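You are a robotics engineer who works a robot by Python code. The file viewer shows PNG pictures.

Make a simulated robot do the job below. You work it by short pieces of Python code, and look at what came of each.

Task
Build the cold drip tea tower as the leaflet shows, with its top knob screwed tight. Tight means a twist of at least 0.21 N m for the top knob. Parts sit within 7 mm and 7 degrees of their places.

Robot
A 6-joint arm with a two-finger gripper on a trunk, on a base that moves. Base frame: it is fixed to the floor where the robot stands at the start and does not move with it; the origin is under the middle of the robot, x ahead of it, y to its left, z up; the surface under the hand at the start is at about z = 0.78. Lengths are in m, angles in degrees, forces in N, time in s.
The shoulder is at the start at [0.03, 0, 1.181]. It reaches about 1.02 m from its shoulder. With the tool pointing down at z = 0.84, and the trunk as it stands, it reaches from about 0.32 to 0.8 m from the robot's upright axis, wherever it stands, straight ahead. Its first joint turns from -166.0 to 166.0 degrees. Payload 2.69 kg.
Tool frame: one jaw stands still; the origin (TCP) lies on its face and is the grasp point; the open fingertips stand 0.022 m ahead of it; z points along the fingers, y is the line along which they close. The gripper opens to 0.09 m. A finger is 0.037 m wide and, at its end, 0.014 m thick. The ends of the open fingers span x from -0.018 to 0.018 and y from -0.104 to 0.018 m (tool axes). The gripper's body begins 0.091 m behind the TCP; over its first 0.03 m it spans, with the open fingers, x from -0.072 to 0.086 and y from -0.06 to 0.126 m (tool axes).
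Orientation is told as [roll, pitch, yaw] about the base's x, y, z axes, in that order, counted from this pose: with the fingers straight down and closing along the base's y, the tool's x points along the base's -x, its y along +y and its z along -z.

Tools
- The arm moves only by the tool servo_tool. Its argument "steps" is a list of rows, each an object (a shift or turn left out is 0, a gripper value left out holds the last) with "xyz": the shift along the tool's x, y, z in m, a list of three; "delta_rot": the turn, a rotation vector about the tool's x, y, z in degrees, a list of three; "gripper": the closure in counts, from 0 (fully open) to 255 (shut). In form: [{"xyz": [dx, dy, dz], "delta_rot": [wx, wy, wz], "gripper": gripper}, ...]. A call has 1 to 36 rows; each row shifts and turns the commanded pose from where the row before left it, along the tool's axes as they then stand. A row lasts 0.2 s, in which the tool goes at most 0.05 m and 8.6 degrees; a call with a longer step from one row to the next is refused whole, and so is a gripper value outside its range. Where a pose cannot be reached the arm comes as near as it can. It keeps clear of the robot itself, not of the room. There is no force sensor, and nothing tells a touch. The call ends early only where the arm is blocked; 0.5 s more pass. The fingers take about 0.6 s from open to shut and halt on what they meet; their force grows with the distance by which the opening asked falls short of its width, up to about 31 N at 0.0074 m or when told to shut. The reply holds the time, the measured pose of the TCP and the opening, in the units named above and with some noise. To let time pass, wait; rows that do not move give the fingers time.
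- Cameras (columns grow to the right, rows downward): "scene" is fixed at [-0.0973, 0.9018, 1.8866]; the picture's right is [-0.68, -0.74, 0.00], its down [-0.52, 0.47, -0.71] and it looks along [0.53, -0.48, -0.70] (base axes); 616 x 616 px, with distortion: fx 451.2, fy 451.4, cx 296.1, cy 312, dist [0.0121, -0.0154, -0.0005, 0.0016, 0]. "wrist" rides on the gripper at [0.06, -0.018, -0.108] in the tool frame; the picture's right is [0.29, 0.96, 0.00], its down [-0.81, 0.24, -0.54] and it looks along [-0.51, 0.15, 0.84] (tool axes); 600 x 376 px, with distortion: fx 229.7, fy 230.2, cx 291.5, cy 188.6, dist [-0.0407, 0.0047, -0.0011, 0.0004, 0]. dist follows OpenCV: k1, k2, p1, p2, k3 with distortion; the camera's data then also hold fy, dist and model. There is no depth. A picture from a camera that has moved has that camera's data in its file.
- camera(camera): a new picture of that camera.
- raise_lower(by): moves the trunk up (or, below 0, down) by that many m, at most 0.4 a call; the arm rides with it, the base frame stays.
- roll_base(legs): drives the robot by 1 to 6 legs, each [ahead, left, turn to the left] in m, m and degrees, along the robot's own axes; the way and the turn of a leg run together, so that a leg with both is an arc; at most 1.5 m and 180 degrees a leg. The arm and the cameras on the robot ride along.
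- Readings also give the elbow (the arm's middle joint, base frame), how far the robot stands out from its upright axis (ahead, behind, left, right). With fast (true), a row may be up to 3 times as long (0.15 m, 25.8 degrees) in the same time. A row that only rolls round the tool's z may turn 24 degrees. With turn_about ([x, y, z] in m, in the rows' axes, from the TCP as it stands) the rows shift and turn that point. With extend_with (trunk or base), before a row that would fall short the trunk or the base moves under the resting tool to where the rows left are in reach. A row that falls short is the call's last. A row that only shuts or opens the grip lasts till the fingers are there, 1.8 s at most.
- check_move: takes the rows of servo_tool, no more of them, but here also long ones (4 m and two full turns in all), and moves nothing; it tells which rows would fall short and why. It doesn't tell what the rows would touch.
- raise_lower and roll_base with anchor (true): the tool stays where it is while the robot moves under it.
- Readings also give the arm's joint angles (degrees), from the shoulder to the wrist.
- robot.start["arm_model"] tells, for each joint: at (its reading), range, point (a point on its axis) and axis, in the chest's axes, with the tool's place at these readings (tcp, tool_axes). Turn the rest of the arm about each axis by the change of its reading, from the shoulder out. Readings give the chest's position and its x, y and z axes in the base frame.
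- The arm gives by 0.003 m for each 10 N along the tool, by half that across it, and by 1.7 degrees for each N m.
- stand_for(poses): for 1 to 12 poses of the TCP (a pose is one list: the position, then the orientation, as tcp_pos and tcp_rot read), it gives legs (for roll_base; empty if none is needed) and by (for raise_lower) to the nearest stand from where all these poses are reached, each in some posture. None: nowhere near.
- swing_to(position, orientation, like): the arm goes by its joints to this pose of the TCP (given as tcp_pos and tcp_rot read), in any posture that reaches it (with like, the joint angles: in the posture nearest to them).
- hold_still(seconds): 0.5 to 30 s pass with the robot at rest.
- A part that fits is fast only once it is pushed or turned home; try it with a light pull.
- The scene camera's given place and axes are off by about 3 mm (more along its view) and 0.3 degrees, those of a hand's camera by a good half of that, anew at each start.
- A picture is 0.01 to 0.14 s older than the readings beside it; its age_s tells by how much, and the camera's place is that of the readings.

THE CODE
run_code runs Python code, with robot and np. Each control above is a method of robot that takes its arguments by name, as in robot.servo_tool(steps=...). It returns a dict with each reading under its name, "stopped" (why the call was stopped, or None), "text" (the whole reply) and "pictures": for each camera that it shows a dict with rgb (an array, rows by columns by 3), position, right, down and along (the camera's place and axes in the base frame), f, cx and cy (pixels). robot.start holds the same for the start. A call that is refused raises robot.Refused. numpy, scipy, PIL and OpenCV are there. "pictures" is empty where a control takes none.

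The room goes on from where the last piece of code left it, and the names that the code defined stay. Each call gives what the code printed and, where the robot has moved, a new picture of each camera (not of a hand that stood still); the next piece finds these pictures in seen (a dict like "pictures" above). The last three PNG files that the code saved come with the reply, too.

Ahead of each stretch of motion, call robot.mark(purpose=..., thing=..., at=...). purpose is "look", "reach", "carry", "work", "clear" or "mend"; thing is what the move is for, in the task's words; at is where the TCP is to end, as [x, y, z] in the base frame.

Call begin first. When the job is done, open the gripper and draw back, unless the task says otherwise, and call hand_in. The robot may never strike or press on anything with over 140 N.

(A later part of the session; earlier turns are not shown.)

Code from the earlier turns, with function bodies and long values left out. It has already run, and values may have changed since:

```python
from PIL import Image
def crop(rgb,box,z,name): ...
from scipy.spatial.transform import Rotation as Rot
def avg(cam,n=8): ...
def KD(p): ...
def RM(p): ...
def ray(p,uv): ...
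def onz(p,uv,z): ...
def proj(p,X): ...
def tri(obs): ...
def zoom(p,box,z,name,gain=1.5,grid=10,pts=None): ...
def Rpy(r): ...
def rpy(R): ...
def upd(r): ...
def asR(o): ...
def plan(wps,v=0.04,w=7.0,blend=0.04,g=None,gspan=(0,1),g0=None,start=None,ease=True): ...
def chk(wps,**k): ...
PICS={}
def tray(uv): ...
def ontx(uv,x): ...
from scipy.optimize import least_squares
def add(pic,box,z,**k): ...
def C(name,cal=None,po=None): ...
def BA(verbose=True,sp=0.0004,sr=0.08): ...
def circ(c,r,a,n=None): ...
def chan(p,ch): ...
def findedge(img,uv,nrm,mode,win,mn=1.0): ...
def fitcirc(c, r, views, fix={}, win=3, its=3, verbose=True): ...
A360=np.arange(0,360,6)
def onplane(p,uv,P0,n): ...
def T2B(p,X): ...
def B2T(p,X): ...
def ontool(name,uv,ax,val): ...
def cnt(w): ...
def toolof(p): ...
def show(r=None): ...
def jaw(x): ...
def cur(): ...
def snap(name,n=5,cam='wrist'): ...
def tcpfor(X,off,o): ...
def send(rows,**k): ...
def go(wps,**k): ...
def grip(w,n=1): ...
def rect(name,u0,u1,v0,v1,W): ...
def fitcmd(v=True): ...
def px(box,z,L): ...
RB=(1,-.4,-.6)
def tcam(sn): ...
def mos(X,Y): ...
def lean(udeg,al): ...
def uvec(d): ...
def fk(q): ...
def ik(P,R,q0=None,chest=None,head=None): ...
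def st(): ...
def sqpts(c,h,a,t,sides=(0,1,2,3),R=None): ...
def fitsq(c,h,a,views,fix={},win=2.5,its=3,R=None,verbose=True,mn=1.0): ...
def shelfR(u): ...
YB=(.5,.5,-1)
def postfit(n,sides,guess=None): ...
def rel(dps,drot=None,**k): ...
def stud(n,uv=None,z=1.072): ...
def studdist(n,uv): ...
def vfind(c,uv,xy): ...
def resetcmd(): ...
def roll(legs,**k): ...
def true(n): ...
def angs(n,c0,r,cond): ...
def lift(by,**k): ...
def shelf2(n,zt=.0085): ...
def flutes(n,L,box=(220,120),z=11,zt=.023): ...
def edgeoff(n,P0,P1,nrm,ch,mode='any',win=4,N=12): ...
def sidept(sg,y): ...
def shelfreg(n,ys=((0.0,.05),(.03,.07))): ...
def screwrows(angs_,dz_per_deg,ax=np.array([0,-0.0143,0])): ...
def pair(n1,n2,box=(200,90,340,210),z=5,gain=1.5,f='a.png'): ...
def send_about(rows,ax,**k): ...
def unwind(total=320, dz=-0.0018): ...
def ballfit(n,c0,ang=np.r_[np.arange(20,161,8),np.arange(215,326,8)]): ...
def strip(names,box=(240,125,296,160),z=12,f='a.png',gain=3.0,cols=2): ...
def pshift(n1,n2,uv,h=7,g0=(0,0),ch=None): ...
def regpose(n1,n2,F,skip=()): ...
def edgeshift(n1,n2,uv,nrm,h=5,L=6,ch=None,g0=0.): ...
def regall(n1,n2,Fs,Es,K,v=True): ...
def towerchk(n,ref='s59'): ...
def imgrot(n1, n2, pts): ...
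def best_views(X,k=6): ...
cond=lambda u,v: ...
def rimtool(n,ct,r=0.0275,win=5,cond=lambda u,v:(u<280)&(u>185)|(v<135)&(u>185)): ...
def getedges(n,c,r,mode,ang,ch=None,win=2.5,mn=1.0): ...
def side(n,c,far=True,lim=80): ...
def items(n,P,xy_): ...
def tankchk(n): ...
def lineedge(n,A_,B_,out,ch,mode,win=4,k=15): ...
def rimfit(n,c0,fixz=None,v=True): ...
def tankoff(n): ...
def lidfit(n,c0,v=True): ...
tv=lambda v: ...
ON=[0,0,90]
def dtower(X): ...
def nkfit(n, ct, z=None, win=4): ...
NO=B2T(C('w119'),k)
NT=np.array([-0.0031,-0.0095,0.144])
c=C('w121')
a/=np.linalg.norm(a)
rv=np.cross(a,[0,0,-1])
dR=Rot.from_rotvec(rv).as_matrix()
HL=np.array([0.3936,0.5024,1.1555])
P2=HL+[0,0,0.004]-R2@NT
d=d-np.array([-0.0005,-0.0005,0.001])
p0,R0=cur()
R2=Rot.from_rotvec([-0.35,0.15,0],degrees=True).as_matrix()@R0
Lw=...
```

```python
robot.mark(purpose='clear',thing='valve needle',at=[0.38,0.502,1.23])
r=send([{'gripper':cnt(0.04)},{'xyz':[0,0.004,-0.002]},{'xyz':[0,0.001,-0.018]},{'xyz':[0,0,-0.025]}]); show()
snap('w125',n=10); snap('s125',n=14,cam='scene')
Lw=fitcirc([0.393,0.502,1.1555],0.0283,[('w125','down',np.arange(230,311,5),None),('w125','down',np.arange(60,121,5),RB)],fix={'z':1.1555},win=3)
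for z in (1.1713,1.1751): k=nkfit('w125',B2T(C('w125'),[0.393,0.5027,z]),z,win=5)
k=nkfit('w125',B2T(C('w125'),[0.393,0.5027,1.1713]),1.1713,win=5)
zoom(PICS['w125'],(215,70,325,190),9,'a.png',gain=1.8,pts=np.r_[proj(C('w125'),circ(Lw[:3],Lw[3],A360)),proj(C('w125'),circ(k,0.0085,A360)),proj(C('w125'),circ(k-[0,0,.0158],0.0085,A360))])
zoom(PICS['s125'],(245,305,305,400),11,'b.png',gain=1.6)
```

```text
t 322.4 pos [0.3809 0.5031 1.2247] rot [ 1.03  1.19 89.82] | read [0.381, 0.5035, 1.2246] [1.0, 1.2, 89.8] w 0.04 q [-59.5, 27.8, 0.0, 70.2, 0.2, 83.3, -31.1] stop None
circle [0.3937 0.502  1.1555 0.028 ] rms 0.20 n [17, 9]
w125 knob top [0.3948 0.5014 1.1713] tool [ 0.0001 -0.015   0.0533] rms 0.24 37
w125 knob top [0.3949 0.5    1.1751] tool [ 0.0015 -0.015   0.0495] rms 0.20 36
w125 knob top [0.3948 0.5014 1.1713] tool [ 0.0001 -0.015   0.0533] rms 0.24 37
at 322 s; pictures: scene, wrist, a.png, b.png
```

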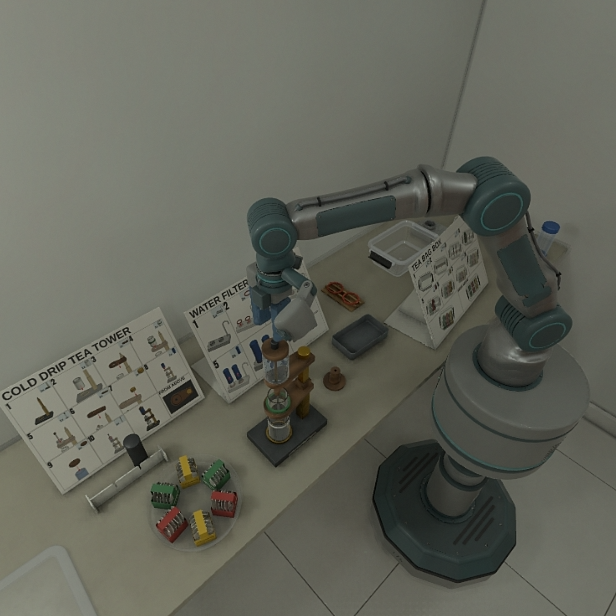

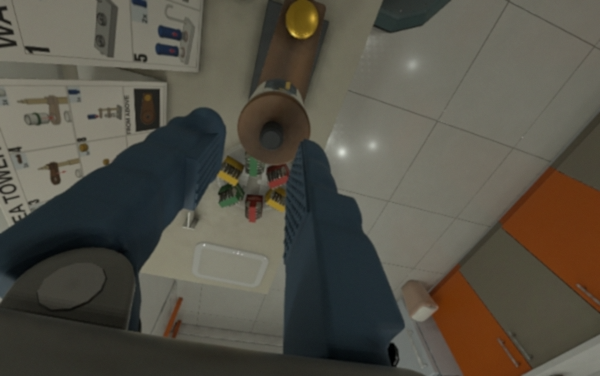

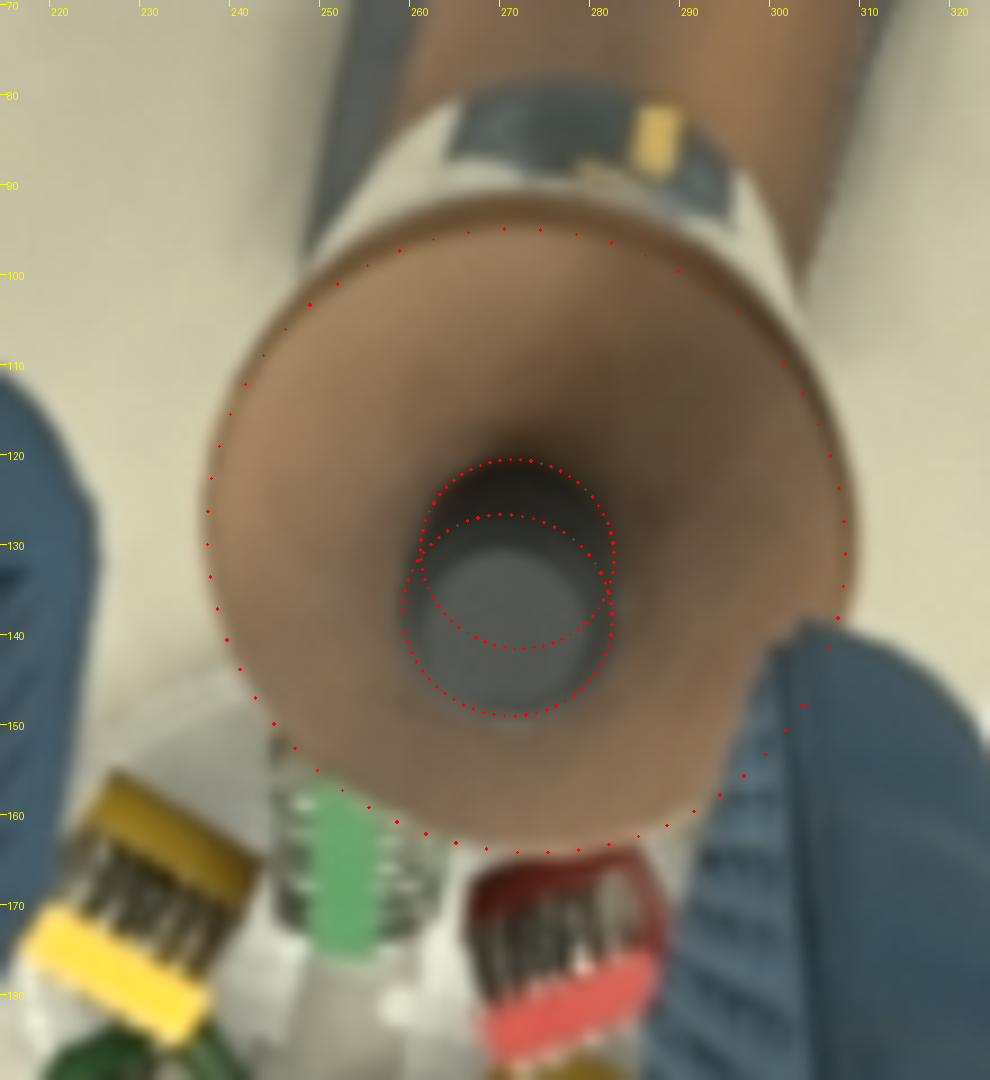

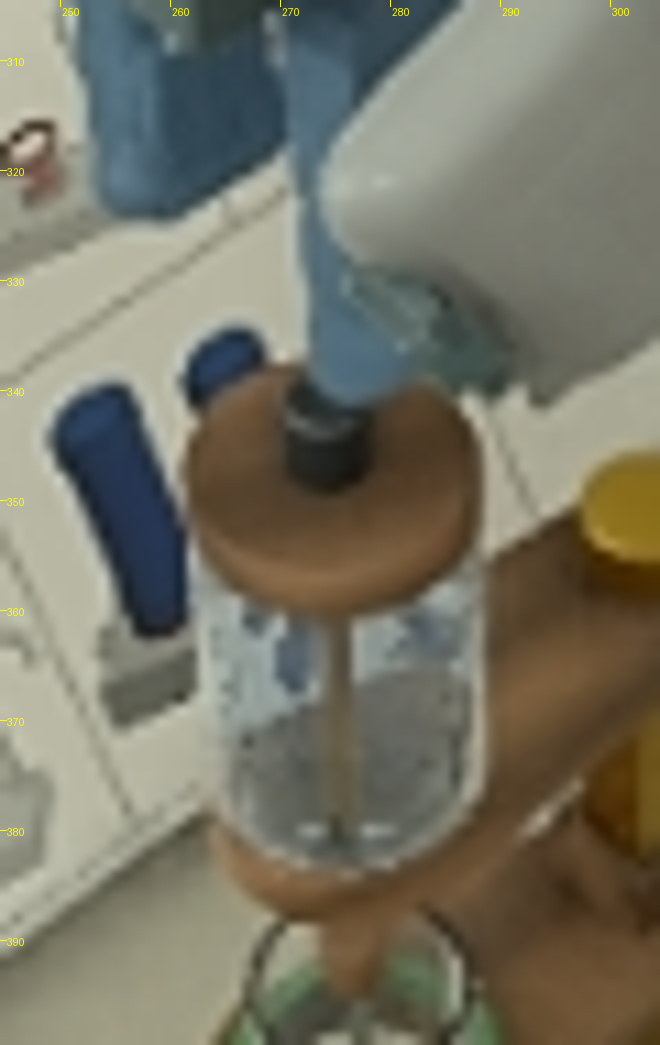

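```python
robot.mark(purpose='clear',thing='tea tower',at=[0.37,0.33,1.25])
r=go([([0.378,0.48,1.245],ON),([0.37,0.33,1.25],ON)],v=0.035,blend=0.02,start=st(),g=cnt(0.07))
snap('w126',n=10); snap('s126',n=16,cam='scene')
zoom(PICS['w126'],(190,60,350,300),4.5,'a.png',gain=1.6)
zoom(PICS['s126'],(235,325,350,475),7,'b.png',gain=1.6)
# overall scene against the start
d=np.abs(np.asarray(PICS['s126']['rgb'],float)-np.asarray(PICS['s0']['rgb'],float)).mean(2)
im=np.concatenate([np.asarray(PICS['s0']['rgb'],float)*1.4,np.asarray(PICS['s126']['rgb'],float)*1.4,np.repeat((d*6)[...,None],3,2)],1)
Image.fromarray(np.clip(im,0,255).astype('uint8')).save('c.png')
```

```text
t 324.1 pos [0.3685 0.3302 1.2487] rot [-0.04 -0.16 90.33] | read [0.3685, 0.3296, 1.2484] [0.0, -0.1, 90.4] w 0.0701 q [-49.4, 5.1, 0.0, 98.6, 0.0, 76.1, -41.7] stop None
at 324 s; pictures: scene, wrist, a.png, b.png, c.png
```

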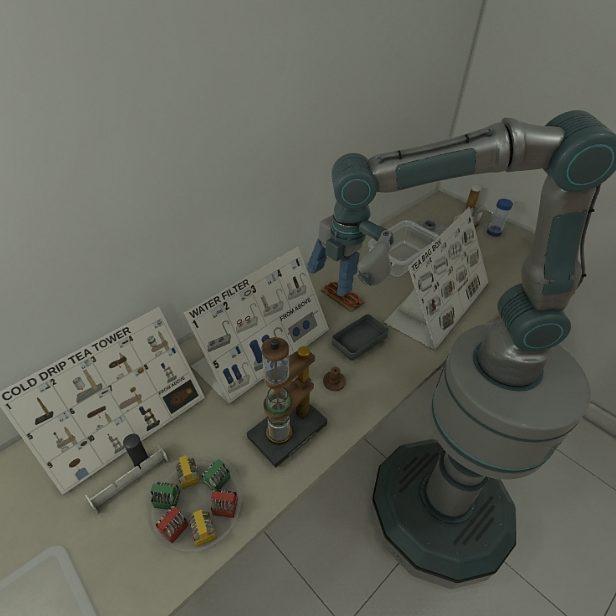

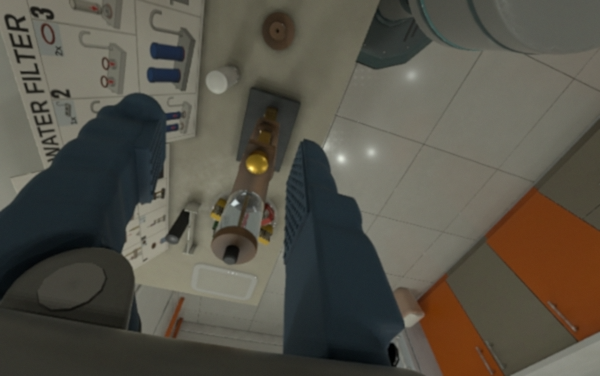

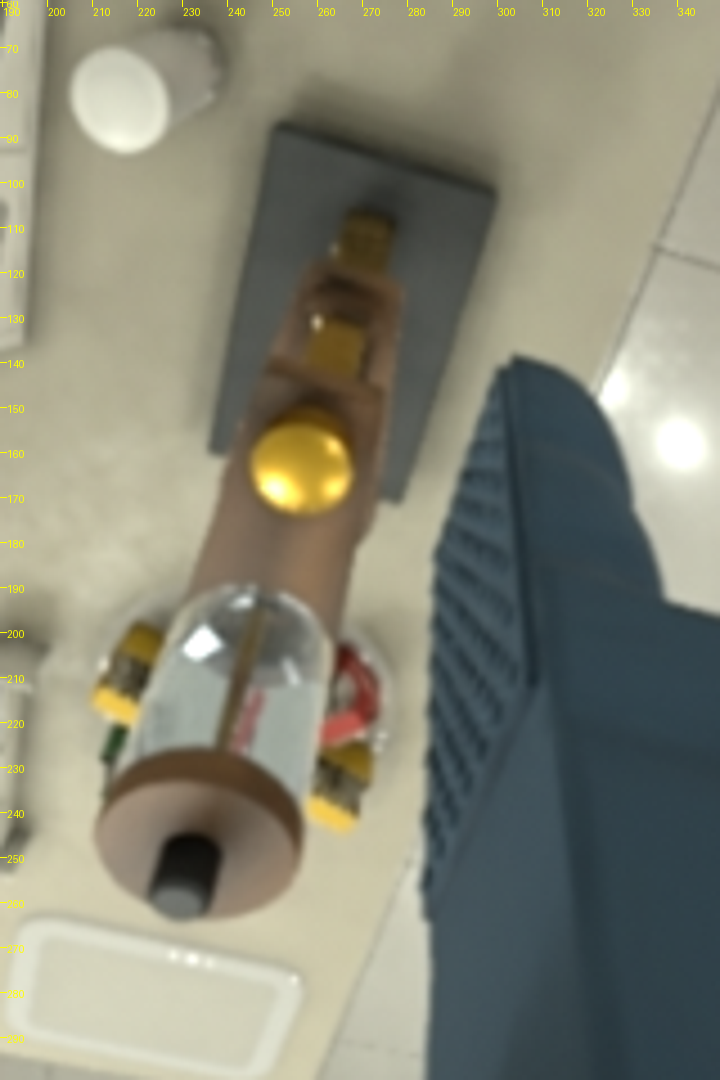

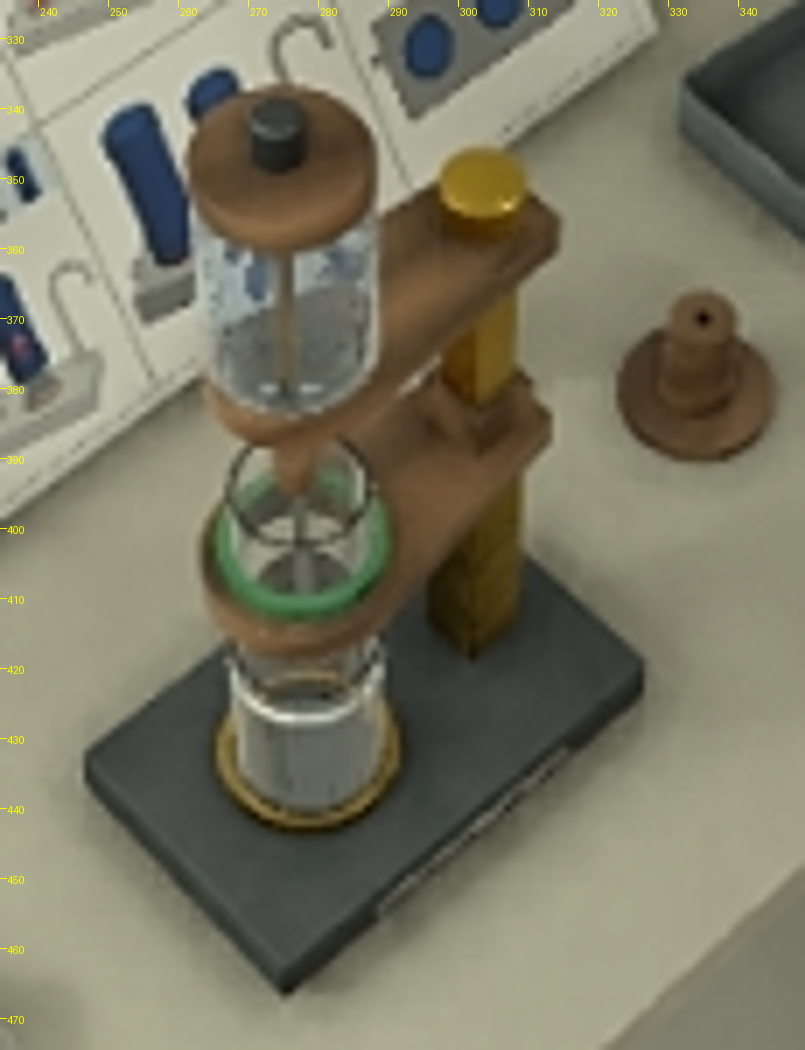

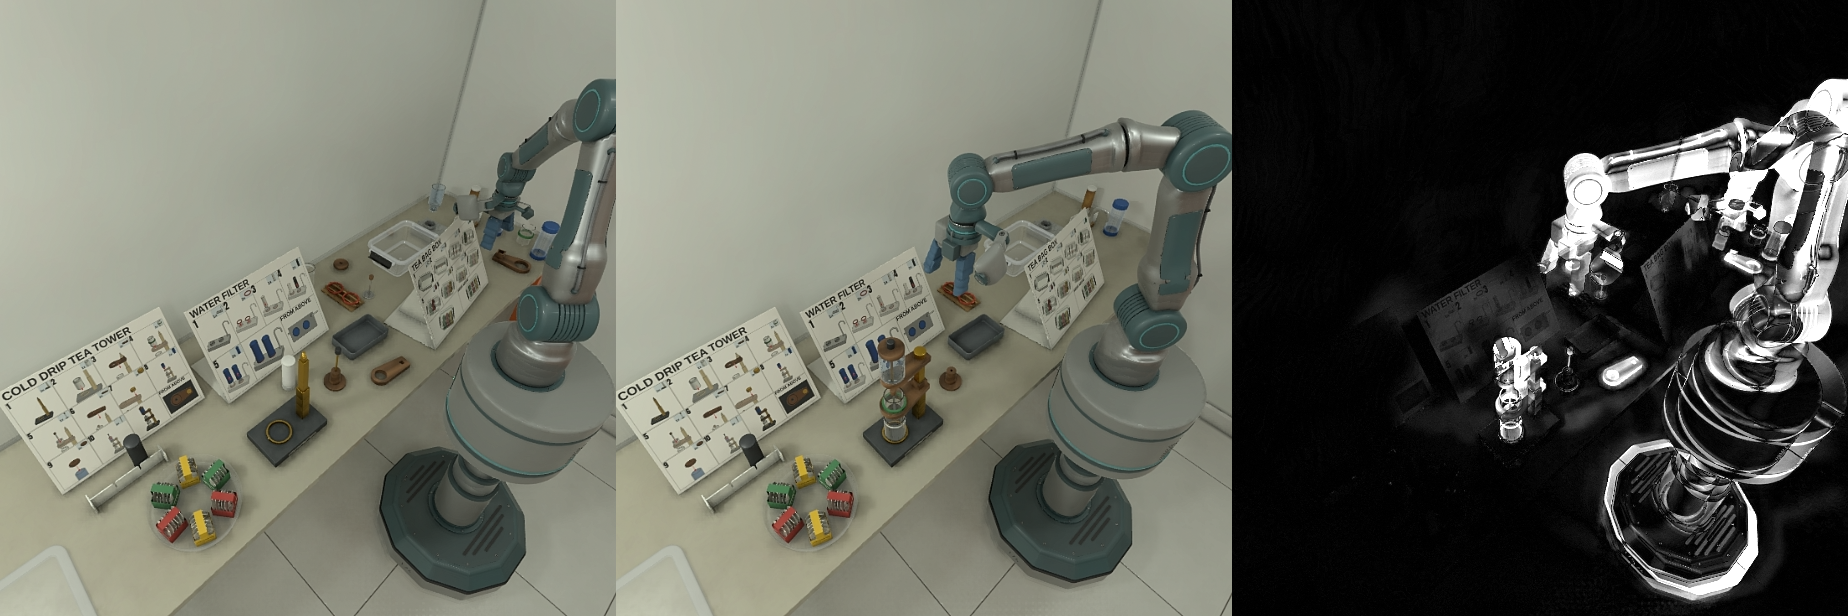

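```python
for n in ['s104','s108','s109','s113','s116','s121','s125','s126']:
    print(n,[(k,pshift('s108',n,uv,h=h)[0].round(2)) for k,(uv,h) in {'shelfend':((270,386),3),'tankfoot':((275,381),3),'knob':((304,353),5),'base':((275,464),6),'green':((277,411),5)}.items()])
# needle knob: joint fit of both wrist views, each tied to the lid
x=np.array([0.3945,0.5015,1.172])
lids={}
lids['w125']=fitcirc([0.393,0.502,1.1555],0.028,[('w125','down',np.arange(230,311,5),None),('w125','down',np.arange(60,121,5),RB)],fix={'z':1.1555,'r':0.028},win=3)
lids['w126']=fitcirc([0.393,0.502,1.1555],0.028,[('w126','down',np.arange(220,321,5),None),('w126','up',np.r_[np.arange(0,61,5),np.arange(125,181,5)],None)],fix={'z':1.1555,'r':0.028},win=3)
for it in range(3):
    OB=[]
    for n in lids:
        o=np.r_[lids[n][:2]-lids['w125'][:2],0]
        for dz,far in ((0,True),(-0.0158,False)):
            cc=x+o+[0,0,dz]; OB.append((n,o,dz)+getedges(n,cc,0.0085,'up',side(n,cc,far,75),win=3 if it==0 else 1.5,mn=2))
    S=least_squares(lambda y:np.concatenate([np.sum((proj(C(n),circ(y+o+[0,0,dz],0.0085,a))-e)*nn,1) for n,o,dz,a,e,nn in OB if len(a)]),x,x_scale=1e-3,loss='soft_l1',f_scale=.3); x=S.x
print('needle knob top',x,'bottom above lid mm',(x[2]-0.0158-1.1555)*1e3,'off lid centre mm',(x[:2]-lids['w125'][:2])*1e3,np.sqrt(np.mean(S.fun**2)))
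c0=np.array([.3915,.4186,1.0745]); k=fitcirc(c0,0.015,[('w125','down',angs('w125',c0,0.015,lambda u,v:v>3),YB)],fix={'z':1.0745},win=4); print('lid minus top knob',(lids['w125'][:2]-k[:2])*1e3)
o=np.r_[lids['w126'][:2]-lids['w125'][:2],0]
zoom(PICS['w126'],(205,220,262,272),16,'a.png',gain=1.8,pts=np.r_[proj(C('w126'),circ(lids['w126'][:3],0.028,A360)),proj(C('w126'),circ(x+o,0.0085,A360)),proj(C('w126'),circ(x+o-[0,0,.0158],0.0085,A360))])
```

```text
s104 [('shelfend', array([ 0.39, -0.72])), ('tankfoot', array([-1.19, -1.24])), ('knob', array([ 0.03, -0.09])), ('base', array([-0.01, -0.03])), ('green', array([ 0.08, -0.04]))]
s108 [('shelfend', array([-0.02, -0.01])), ('tankfoot', array([-0.02,  0.  ])), ('knob', array([ 0.05, -0.03])), ('base', array([ 0.01, -0.03])), ('green', array([ 0.08, -0.  ]))]
s109 [('shelfend', array([-0.01, -0.02])), ('tankfoot', array([-0.27,  0.  ])), ('knob', array([ 0.06, -0.07])), ('base', array([-0.01, -0.03])), ('green', array([ 0.07, -0.04]))]
s113 [('shelfend', array([ 0.01, -0.01])), ('tankfoot', array([-0.21, -0.01])), ('knob', array([ 0.05, -0.06])), ('base', array([-0.  , -0.04])), ('green', array([ 0.07, -0.03]))]
s116 [('shelfend', array([-0.01, -0.01])), ('tankfoot', array([-0.28,  0.01])), ('knob', array([ 0.09, -0.11])), ('base', array([-0.  , -0.03])), ('green', array([ 0.08, -0.04]))]
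s121 [('shelfend', array([-0.02, -0.01])), ('tankfoot', array([-0.28,  0.01])), ('knob', array([ 0.07, -0.11])), ('base', array([-0.  , -0.03])), ('green', array([ 0.08, -0.03]))]
s125 [('shelfend', array([-0.02, -0.03])), ('tankfoot', array([ 0.66, -0.16])), ('knob', array([ 0.08, -0.11])), ('base', array([-0.  , -0.03])), ('green', array([ 0.08, -0.03]))]
s126 [('shelfend', array([ 0.  , -0.03])), ('tankfoot', array([ 0.73, -0.16])), ('knob', array([ 0.13, -0.09])), ('base', array([-0.  , -0.04])), ('green', array([ 0.09, -0.04]))]
circle [0.3937 0.5019 1.1555 0.028 ] rms 0.19 n [17, 9]
circle [0.3931 0.5033 1.1555 0.028 ] rms 0.21 n [21, 25]
needle knob top [0.3948 0.5008 1.1729] bottom above lid mm 1.6441940113314235 off lid centre mm [ 1.0854 -1.1289] 0.21733948451664792
circle [0.3918 0.4175 1.0745 0.015 ] rms 0.14 n [102]
lid minus top knob [ 1.9025 84.4416]
at 324 s; pictures: a.png
```

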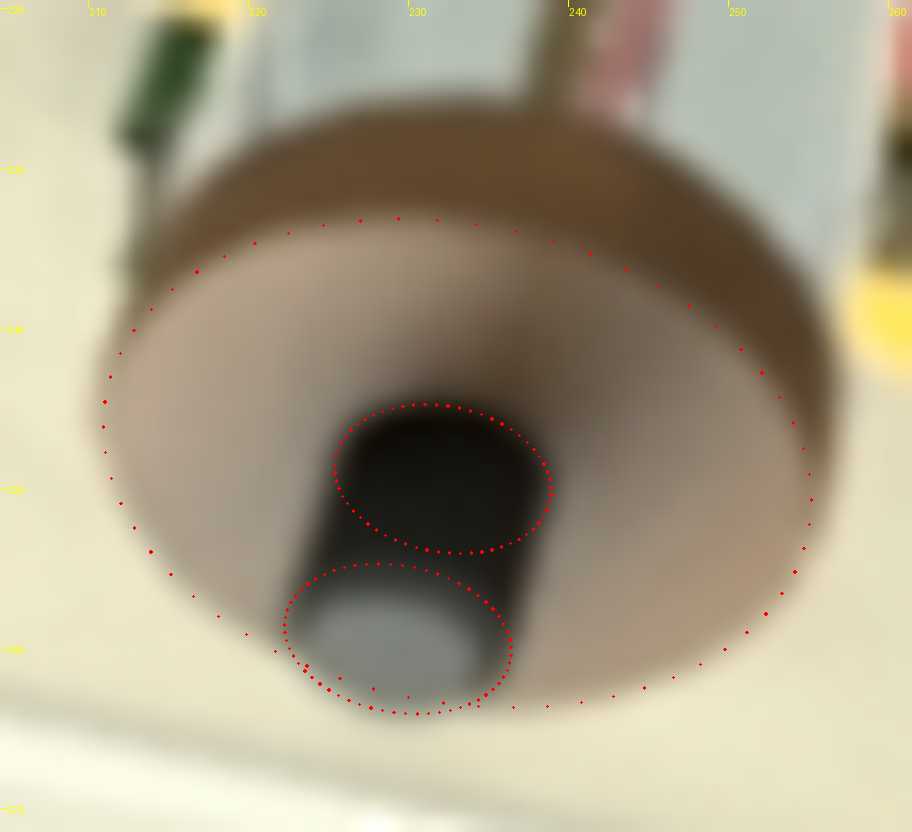

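Request:
hand_in()

```text
Handed in.
```

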